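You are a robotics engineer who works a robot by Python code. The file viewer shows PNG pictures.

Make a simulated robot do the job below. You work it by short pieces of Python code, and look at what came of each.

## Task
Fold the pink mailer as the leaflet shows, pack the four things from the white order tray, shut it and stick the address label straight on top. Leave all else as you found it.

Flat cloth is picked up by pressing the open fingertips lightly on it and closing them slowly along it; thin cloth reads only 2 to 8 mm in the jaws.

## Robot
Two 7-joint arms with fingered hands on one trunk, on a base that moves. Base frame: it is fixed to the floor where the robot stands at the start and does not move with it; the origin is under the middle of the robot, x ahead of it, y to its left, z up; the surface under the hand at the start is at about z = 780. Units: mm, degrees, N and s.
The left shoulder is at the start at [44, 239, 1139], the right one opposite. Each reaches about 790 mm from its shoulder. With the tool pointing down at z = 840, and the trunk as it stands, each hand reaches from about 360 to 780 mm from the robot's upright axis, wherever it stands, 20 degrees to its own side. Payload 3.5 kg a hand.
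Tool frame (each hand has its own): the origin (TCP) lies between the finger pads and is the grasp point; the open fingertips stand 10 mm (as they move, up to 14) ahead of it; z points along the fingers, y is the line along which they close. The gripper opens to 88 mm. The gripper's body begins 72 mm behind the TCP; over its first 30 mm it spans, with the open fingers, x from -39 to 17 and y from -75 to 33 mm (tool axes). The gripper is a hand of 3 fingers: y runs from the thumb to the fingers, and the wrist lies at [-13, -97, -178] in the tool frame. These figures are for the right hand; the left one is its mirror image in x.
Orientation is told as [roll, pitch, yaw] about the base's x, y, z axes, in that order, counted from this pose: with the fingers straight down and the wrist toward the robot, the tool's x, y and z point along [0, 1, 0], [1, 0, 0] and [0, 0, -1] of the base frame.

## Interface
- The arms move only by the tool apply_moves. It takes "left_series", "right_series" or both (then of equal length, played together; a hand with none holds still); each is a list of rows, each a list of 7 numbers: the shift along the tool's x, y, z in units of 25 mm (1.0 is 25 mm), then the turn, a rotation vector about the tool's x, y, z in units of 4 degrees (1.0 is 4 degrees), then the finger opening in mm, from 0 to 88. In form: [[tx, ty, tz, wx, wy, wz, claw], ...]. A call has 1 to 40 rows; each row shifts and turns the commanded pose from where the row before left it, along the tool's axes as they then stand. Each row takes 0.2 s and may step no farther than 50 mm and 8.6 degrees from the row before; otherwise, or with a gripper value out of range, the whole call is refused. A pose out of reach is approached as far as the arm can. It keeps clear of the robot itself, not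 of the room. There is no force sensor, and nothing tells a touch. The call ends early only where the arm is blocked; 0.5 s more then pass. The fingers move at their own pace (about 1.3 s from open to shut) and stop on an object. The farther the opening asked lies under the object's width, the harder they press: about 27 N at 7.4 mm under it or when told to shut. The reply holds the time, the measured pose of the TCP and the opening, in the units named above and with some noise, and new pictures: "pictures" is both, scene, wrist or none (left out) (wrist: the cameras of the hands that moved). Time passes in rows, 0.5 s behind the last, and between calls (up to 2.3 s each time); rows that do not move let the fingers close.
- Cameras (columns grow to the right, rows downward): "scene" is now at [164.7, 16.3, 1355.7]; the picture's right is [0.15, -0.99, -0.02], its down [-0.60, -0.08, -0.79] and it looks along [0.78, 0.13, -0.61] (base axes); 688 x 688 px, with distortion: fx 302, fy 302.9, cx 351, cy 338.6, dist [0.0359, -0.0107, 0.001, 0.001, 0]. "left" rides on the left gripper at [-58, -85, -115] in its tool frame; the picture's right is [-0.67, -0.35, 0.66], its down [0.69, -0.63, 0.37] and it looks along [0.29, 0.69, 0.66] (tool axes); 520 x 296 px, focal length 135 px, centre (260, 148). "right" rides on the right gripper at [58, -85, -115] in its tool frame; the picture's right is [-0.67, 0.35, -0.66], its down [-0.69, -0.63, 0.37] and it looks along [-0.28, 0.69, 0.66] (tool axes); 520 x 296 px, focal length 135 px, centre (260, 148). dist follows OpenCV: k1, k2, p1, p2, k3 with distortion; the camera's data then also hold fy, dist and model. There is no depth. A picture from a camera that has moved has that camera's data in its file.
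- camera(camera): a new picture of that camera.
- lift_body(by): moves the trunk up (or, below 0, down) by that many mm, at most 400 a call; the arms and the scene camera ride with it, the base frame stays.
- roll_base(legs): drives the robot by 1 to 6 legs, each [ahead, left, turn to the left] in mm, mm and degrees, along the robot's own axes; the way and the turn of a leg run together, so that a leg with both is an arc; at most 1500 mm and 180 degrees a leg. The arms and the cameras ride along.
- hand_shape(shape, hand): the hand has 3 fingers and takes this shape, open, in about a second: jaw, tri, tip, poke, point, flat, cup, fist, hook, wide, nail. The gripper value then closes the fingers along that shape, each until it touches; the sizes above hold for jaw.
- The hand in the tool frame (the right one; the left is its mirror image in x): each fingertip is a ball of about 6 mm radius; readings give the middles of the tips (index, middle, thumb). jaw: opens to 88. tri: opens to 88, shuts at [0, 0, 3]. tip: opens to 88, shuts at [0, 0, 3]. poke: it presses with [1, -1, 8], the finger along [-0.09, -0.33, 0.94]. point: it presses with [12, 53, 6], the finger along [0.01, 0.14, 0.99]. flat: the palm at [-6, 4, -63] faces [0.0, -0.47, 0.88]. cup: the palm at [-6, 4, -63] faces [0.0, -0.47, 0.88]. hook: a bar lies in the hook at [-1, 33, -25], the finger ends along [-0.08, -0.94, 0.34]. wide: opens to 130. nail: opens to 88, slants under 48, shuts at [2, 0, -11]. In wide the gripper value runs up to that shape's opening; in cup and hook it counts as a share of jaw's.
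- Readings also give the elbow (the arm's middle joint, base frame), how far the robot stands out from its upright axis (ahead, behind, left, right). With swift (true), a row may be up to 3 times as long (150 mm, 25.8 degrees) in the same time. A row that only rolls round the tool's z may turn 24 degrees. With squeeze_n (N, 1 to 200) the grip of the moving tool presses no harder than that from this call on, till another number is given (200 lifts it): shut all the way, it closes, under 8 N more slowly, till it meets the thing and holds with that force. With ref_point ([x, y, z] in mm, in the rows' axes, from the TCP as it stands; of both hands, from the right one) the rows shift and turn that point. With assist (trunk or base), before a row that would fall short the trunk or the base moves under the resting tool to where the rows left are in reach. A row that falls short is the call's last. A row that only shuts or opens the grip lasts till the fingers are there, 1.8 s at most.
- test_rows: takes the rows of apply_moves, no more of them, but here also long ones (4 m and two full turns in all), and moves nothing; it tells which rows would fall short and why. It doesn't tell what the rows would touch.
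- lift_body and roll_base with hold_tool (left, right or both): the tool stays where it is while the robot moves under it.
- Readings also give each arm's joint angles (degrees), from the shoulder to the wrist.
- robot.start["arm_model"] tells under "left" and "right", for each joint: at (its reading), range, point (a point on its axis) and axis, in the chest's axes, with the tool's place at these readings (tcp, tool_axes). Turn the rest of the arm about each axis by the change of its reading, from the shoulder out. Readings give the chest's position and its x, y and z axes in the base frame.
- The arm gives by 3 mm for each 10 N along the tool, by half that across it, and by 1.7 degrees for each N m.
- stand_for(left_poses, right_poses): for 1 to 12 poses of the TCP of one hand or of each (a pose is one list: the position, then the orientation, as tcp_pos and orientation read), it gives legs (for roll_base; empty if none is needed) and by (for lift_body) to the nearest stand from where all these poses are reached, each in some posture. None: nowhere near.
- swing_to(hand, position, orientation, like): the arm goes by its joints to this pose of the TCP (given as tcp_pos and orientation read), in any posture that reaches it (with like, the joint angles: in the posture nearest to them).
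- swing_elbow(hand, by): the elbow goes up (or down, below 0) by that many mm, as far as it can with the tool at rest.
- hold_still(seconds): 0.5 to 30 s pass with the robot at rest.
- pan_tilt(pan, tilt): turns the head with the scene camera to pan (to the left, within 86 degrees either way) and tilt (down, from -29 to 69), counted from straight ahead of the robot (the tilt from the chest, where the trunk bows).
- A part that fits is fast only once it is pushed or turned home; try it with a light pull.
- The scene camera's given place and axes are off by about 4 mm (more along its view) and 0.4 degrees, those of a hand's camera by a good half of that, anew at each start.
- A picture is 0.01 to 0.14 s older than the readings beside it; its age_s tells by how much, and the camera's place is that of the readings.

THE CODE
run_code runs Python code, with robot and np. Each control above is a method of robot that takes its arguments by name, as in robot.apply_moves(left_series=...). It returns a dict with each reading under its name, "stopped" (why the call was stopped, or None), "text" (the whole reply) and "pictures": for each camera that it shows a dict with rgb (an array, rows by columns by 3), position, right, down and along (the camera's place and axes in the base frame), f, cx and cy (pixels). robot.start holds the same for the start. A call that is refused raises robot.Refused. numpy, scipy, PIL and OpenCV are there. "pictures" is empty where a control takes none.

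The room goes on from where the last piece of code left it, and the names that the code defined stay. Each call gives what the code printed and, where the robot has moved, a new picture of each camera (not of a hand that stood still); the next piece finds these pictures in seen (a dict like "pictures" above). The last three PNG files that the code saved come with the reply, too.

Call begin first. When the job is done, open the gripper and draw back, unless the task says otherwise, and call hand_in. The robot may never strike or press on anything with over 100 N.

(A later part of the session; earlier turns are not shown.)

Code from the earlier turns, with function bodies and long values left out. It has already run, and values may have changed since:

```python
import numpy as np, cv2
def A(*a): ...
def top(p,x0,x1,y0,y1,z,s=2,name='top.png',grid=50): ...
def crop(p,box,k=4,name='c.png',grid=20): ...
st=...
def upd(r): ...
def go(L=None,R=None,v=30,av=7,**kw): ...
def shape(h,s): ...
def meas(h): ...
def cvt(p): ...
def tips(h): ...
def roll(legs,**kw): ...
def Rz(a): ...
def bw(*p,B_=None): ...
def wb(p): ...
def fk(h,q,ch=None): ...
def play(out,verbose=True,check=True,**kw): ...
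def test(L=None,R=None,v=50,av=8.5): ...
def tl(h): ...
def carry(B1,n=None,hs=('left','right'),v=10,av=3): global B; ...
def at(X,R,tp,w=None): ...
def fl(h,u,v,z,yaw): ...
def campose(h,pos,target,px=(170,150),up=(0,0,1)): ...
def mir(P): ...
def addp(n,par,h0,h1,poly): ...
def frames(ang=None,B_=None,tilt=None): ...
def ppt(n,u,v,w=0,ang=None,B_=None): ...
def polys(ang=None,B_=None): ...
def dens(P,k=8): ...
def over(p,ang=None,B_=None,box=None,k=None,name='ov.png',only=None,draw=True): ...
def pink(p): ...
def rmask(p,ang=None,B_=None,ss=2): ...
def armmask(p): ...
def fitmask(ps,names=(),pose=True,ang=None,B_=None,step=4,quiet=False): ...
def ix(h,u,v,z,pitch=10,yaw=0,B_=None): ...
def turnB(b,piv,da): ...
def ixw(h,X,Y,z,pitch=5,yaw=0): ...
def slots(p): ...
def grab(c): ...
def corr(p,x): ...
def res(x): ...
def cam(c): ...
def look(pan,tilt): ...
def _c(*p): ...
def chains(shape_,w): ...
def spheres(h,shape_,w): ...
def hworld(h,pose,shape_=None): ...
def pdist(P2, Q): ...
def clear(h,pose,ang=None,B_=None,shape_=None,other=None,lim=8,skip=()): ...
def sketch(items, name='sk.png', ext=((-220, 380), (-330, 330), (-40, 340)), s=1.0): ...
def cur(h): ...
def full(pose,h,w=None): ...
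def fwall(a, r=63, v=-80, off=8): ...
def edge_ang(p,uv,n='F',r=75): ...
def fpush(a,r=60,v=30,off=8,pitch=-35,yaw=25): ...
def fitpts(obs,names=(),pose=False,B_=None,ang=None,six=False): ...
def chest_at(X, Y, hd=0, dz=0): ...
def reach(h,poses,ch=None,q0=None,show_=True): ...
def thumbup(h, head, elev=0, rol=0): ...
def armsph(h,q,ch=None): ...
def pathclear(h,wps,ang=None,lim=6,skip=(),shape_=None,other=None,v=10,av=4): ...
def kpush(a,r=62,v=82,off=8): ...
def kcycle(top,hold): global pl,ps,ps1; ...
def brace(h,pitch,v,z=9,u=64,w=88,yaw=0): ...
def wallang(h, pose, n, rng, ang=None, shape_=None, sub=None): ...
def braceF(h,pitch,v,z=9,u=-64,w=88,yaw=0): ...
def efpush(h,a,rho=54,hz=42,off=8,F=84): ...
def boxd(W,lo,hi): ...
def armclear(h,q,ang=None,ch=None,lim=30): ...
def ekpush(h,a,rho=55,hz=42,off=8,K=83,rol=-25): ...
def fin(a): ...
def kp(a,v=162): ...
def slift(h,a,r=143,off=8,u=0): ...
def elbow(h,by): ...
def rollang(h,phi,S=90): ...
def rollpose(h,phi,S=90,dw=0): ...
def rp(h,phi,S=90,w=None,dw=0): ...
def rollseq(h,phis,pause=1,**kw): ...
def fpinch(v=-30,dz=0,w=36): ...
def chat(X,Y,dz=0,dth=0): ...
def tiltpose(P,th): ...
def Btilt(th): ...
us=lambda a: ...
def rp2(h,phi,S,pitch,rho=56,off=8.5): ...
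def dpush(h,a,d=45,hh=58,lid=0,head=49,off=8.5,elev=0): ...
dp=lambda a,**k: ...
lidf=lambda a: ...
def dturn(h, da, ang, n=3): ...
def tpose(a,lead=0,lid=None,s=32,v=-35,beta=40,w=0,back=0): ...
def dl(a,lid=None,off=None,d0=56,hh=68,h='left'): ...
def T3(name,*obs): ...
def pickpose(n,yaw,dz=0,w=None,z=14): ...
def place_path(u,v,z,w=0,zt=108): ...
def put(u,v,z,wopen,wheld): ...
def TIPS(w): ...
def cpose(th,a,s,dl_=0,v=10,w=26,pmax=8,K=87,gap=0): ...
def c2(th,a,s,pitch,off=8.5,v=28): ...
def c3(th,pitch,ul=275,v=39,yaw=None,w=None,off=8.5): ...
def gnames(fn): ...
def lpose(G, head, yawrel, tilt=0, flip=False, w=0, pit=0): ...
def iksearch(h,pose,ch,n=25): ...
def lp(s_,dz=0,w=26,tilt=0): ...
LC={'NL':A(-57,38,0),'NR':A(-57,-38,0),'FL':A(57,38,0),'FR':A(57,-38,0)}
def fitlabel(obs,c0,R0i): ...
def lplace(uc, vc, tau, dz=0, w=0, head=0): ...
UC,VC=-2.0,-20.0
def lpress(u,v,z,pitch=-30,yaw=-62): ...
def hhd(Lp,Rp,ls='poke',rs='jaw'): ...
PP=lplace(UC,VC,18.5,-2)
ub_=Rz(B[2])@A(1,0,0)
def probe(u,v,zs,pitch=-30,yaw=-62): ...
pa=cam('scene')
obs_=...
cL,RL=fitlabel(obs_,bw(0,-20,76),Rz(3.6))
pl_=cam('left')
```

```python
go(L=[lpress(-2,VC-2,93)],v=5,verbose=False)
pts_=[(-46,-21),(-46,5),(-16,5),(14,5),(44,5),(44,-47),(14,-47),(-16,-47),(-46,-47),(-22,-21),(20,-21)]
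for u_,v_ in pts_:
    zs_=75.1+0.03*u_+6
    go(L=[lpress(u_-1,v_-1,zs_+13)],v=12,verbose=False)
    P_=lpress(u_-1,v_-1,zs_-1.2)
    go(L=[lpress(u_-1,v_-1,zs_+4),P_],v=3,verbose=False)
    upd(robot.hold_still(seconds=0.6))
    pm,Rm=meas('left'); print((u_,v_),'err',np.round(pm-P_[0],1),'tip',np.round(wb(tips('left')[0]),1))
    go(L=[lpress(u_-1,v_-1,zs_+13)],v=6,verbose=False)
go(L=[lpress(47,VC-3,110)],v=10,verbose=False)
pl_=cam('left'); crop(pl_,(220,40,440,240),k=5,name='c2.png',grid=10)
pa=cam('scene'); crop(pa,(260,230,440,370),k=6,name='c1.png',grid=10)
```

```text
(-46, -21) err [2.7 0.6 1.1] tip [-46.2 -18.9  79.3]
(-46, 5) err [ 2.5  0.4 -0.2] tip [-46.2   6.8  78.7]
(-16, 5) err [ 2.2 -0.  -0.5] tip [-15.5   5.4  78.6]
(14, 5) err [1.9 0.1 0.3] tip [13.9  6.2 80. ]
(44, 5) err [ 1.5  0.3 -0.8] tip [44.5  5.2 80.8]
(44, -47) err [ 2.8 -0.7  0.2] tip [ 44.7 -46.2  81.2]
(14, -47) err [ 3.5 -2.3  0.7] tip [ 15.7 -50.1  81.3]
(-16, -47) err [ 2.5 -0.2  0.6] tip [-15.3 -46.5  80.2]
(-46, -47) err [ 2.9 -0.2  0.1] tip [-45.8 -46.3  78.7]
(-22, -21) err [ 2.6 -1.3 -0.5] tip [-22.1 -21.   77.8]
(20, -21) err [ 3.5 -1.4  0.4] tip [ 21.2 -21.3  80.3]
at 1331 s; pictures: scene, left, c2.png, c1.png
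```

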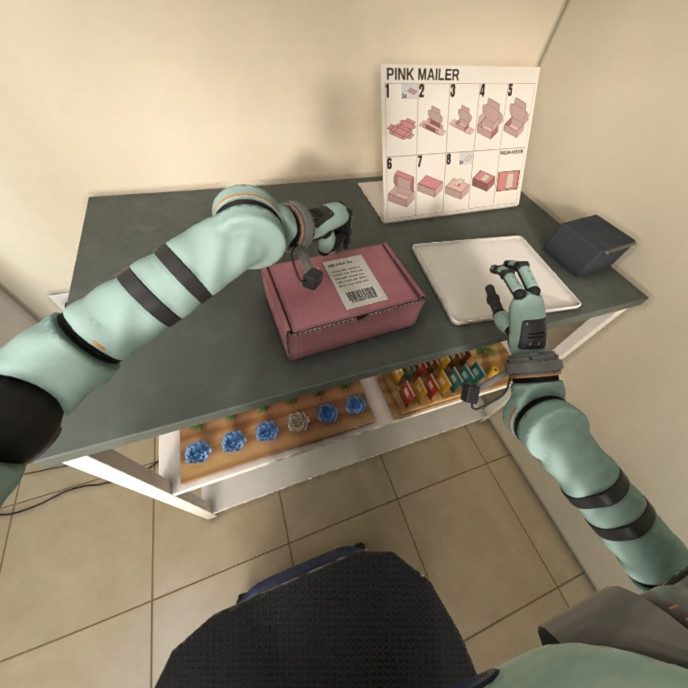

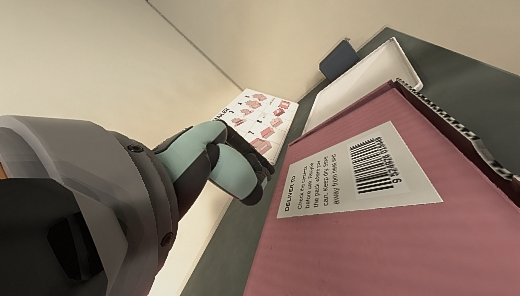

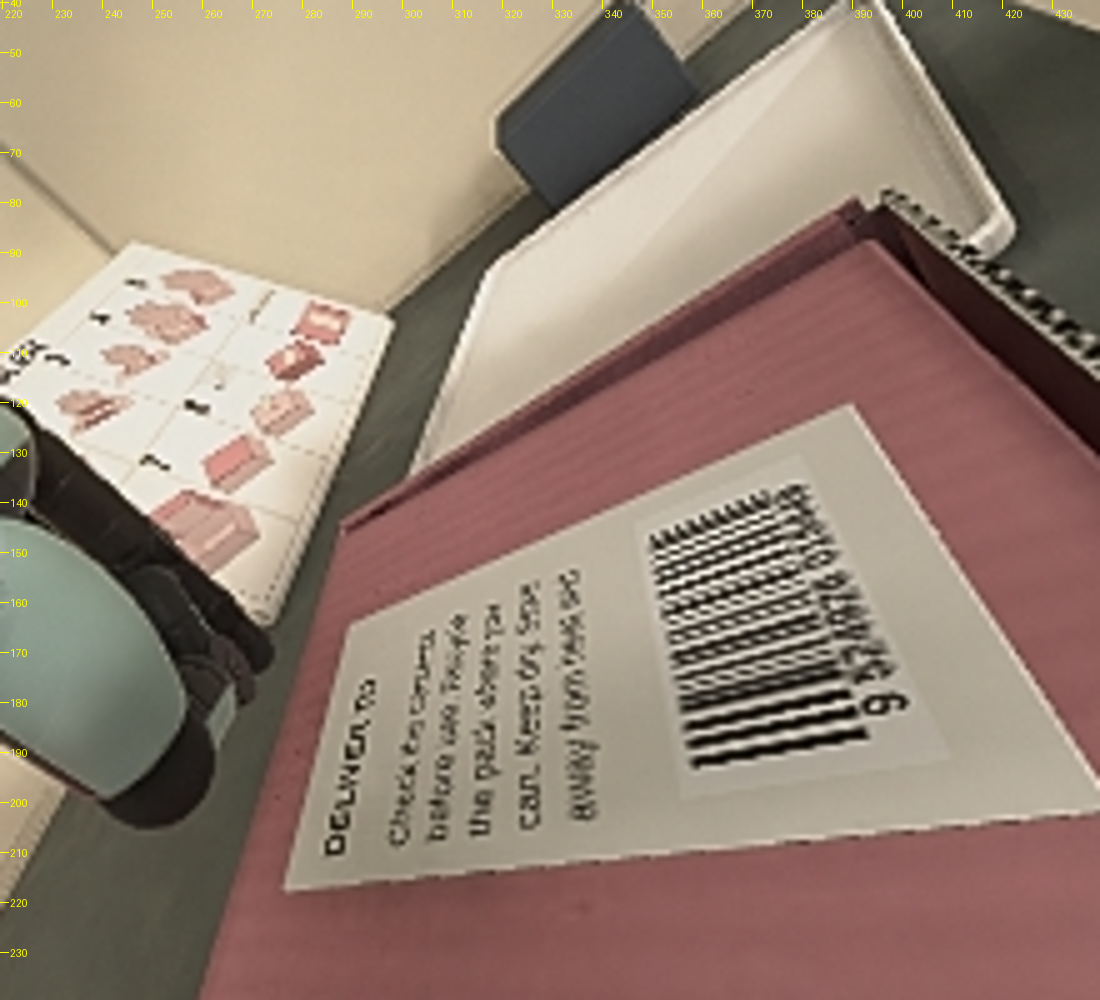

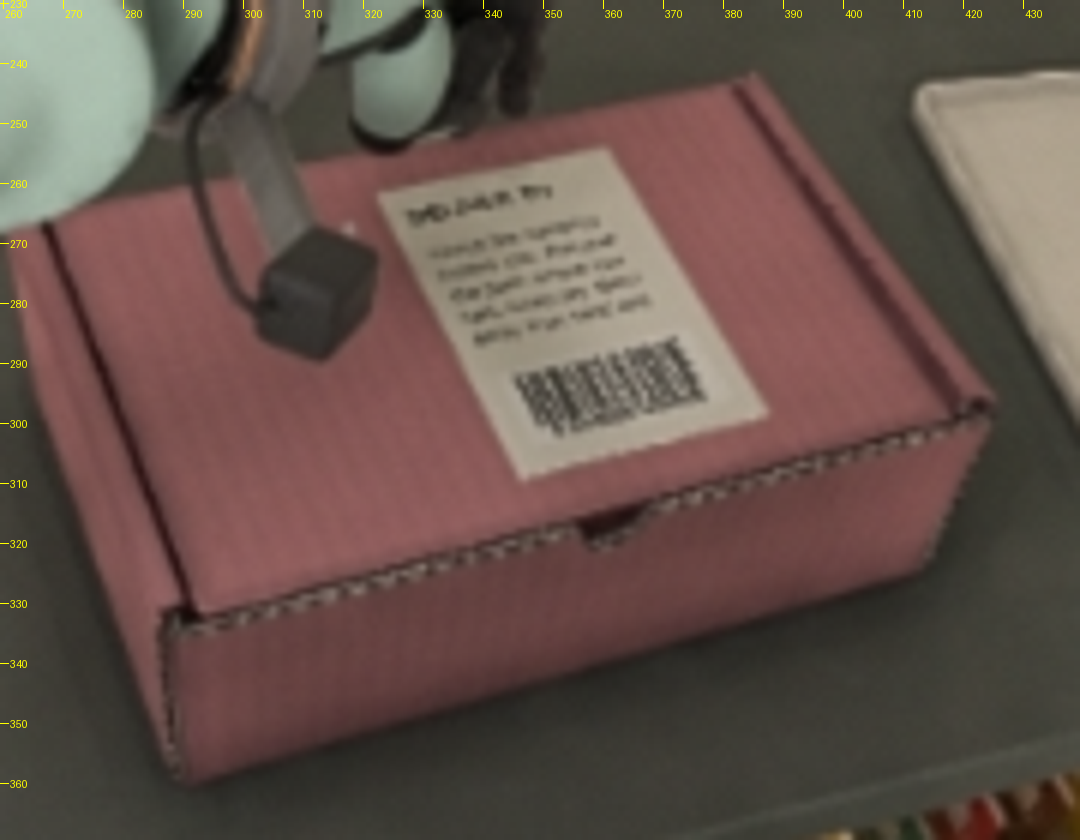

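```python
pa0=pa; pl0_=pl_
u_,v_=-40,-24; zs_=75.1+0.03*u_+6
go(L=[lpress(u_,v_,zs_+14)],v=12,verbose=False)
go(L=[lpress(u_,v_,zs_+4),lpress(u_,v_,zs_+0.5)],v=3,verbose=False); print(wb(tips('left')[0]),meas('left')[0]-lpress(u_,v_,zs_+.5)[0])
go(L=[lpress(u_,v_+7,zs_+0.5)],v=1.5,verbose=False); print(wb(tips('left')[0]),meas('left')[0]-lpress(u_,v_+7,zs_+.5)[0])
go(L=[lpress(u_,v_+7,zs_+14)],v=5,verbose=False)
go(L=[lpress(47,VC-3,110)],v=10,verbose=False)
pl_=cam('left'); crop(pl_,(220,40,440,240),k=5,name='c2.png',grid=10)
pa=cam('scene'); crop(pa,(260,230,440,370),k=6,name='c1.png',grid=10)
```

```text
[-38.5 -22.8  79.1] [ 3.6 -1.2 -0.2]
[-38.6 -17.3  79.2] [ 2.7 -2.3 -0.5]
at 1339 s; pictures: scene, c2.png, c1.png
```

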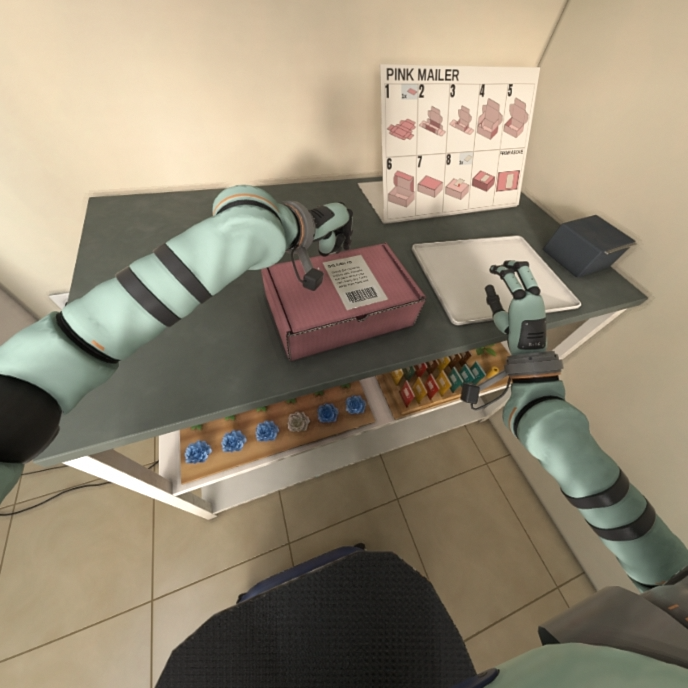

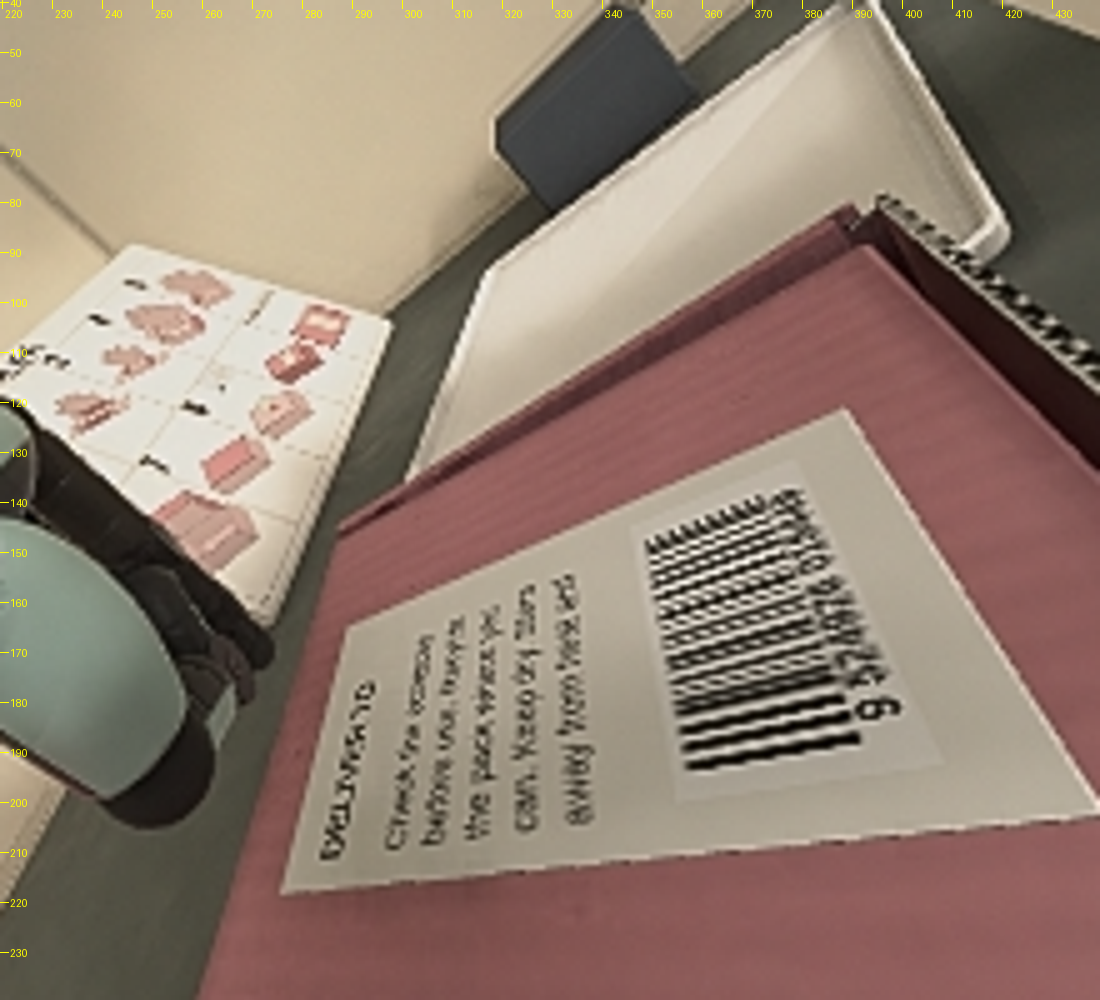

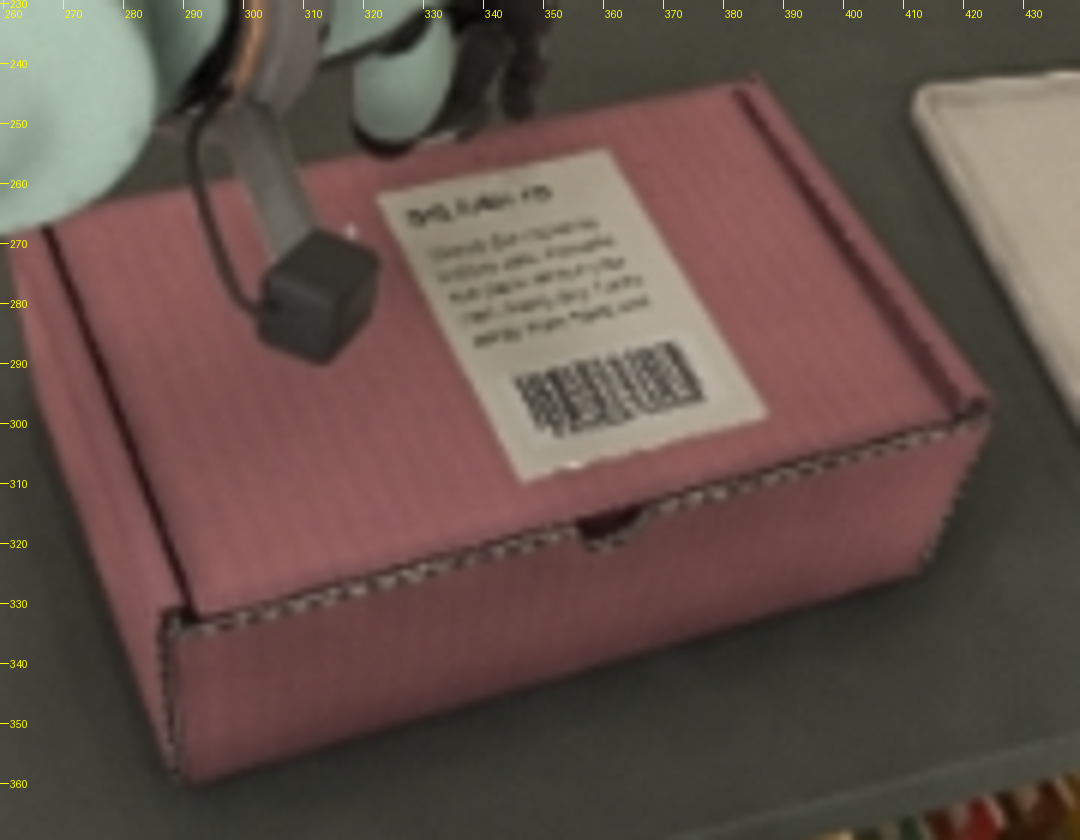

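```python
r_=go(L=[lpress(47,VC,160),lpress(20,260,200)],v=20)
shape('left','jaw'); st.w['left']=88
pm,Rm=meas('right')
r_=go(R=[(A(-15,-400,175),Rm,88)],v=12)
r_=roll([[-90,0,0]])
upd(robot.hold_still(seconds=20))
pf=look(-22,35)
top(pf,20,240,-300,20,76,s=4,name='t1.png',grid=20)
top(pf,-30,620,-860,320,0,s=1,name='t2.png',grid=100)
ps0=robot.start['pictures']['scene']
try:
    p00=cvt(ps0,'scene')
except Exception as e:
    try: p00=cvt(ps0)
    except Exception as e2: print(e,e2); p00=None
if p00 is not None: top(p00,-30,620,-860,320,0,s=1,name='t3.png',grid=100)
print(st.r['left_width'],st.r['right_width'])
```

```text
t=1343.6 | L [133.7 124.2 200.8] [  0.2 -30.  -58.5] w0.4 | R [  10.3 -330.2  149.8] [-22.  -79.7  10.1] w20.3 
   err left [ 1.4  0.9 -1. ] [ 0.1 -0.1  0.1] q [ 70  63 -30 110 101 -54  12]
t=1347.0 | L [133.6 124.  200.9] [  0.2 -30.  -58.5] w87.5 | R [ -15.6 -399.4  174.7] [-22.  -79.6  10.1] w80.2 
   err right [-0.6  0.6 -0.3] [0.  0.1 0.1] q [-22  42  25 138  93  29 -67]
t=1349.0 | L [ 43.7 123.9 199.9] [  0.1 -30.  -58.5] w87.5 | R [-105.7 -399.6  173.3] [-22.  -79.6   9.9] w81.0 
base [-537.1   36.1   -0.3]
87.5 81.0
at 1371 s; pictures: scene, right, left, t1.png, t2.png, t3.png
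```

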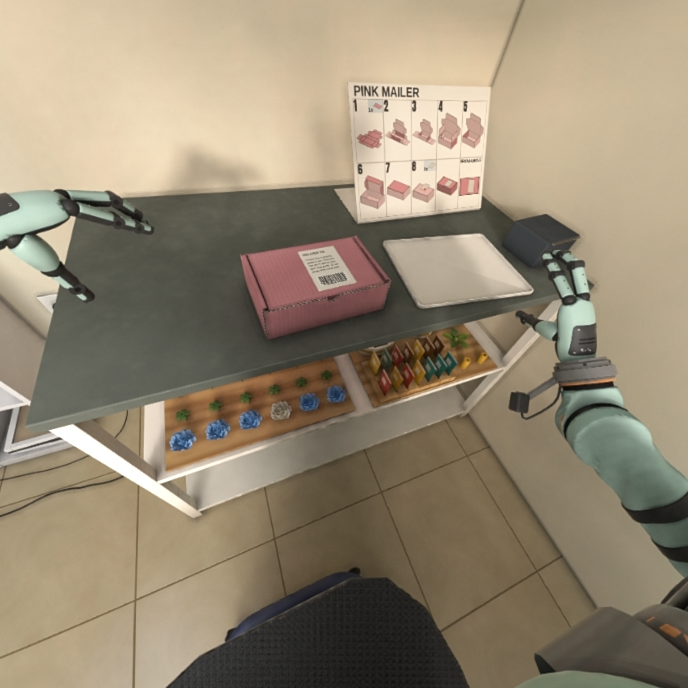

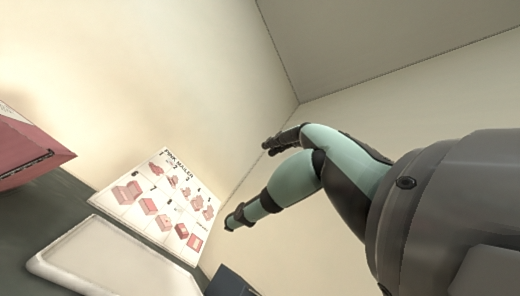

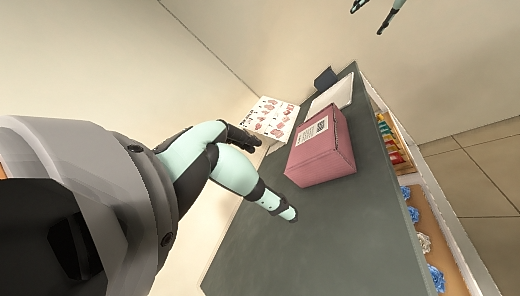

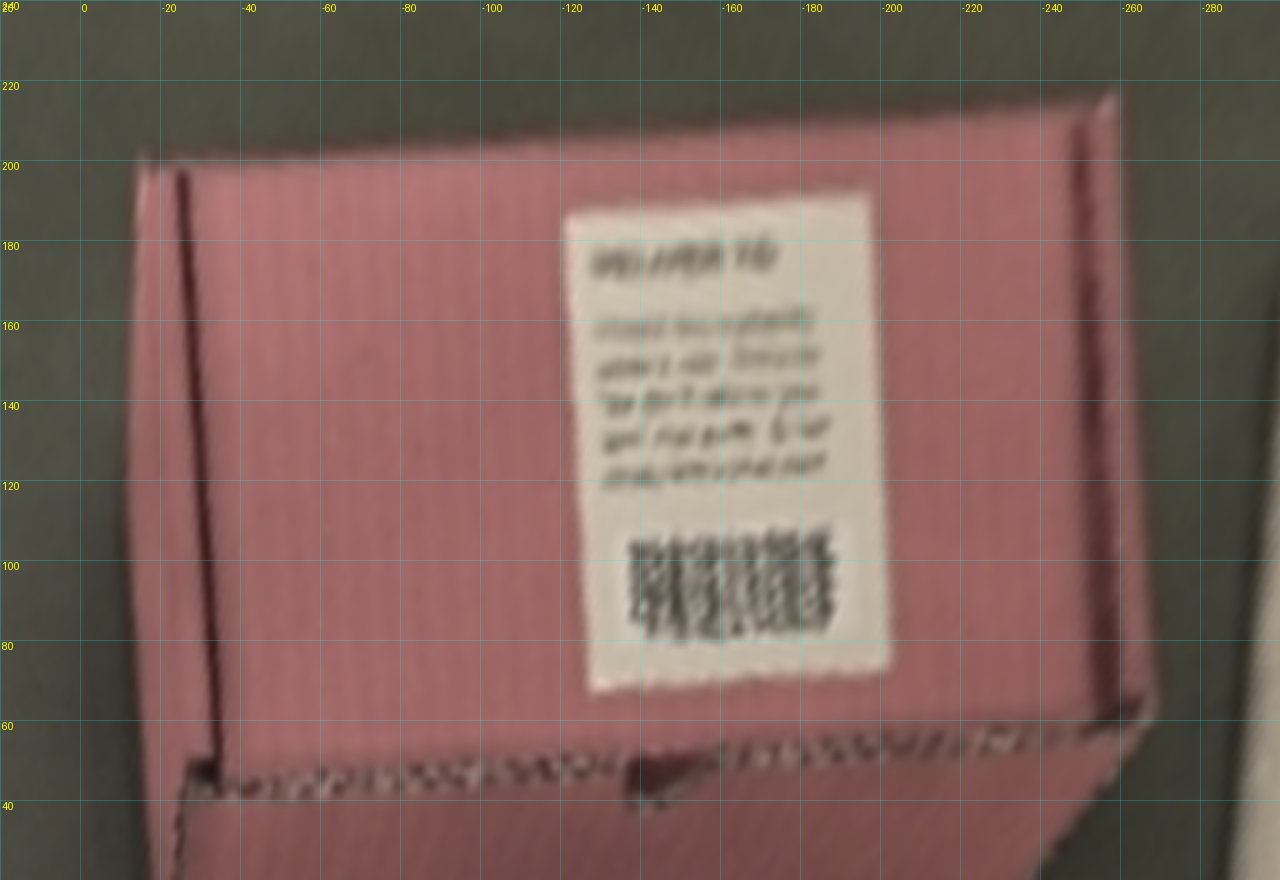

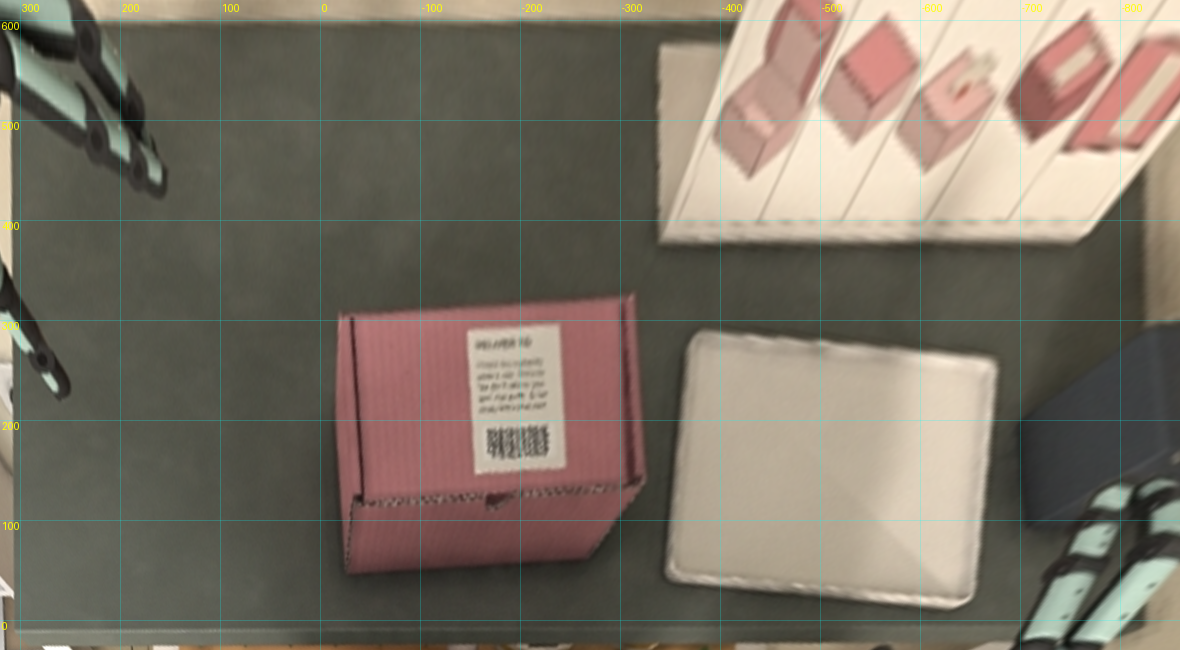

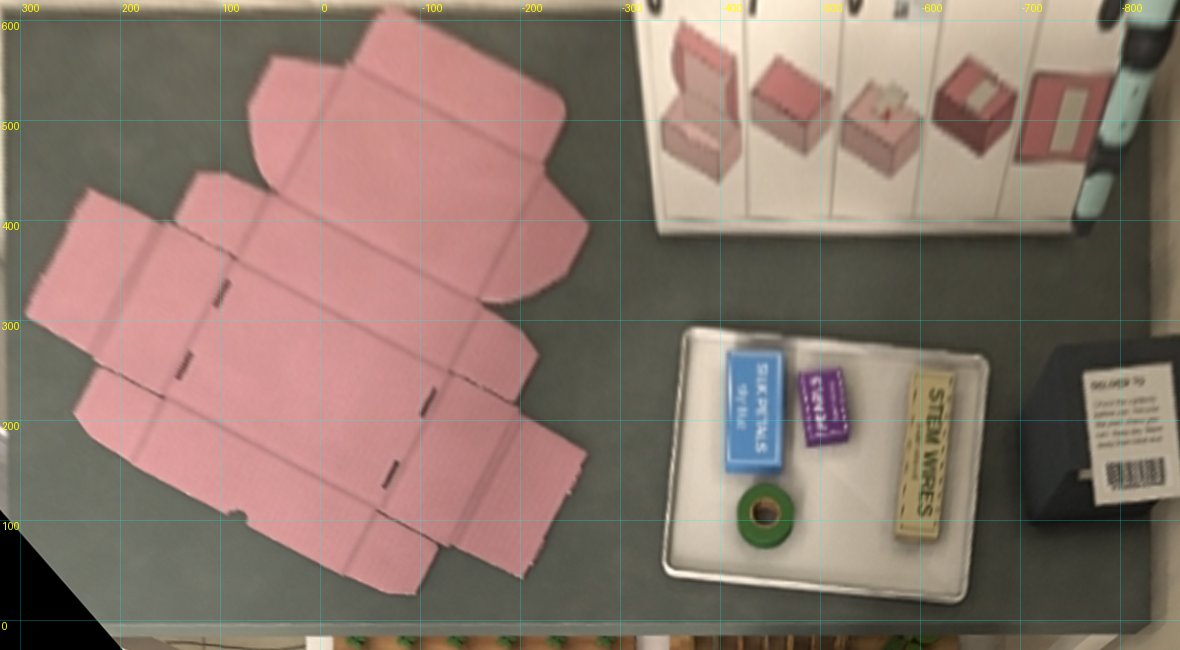

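Request:
hand_in()

```text
Handed in.
```

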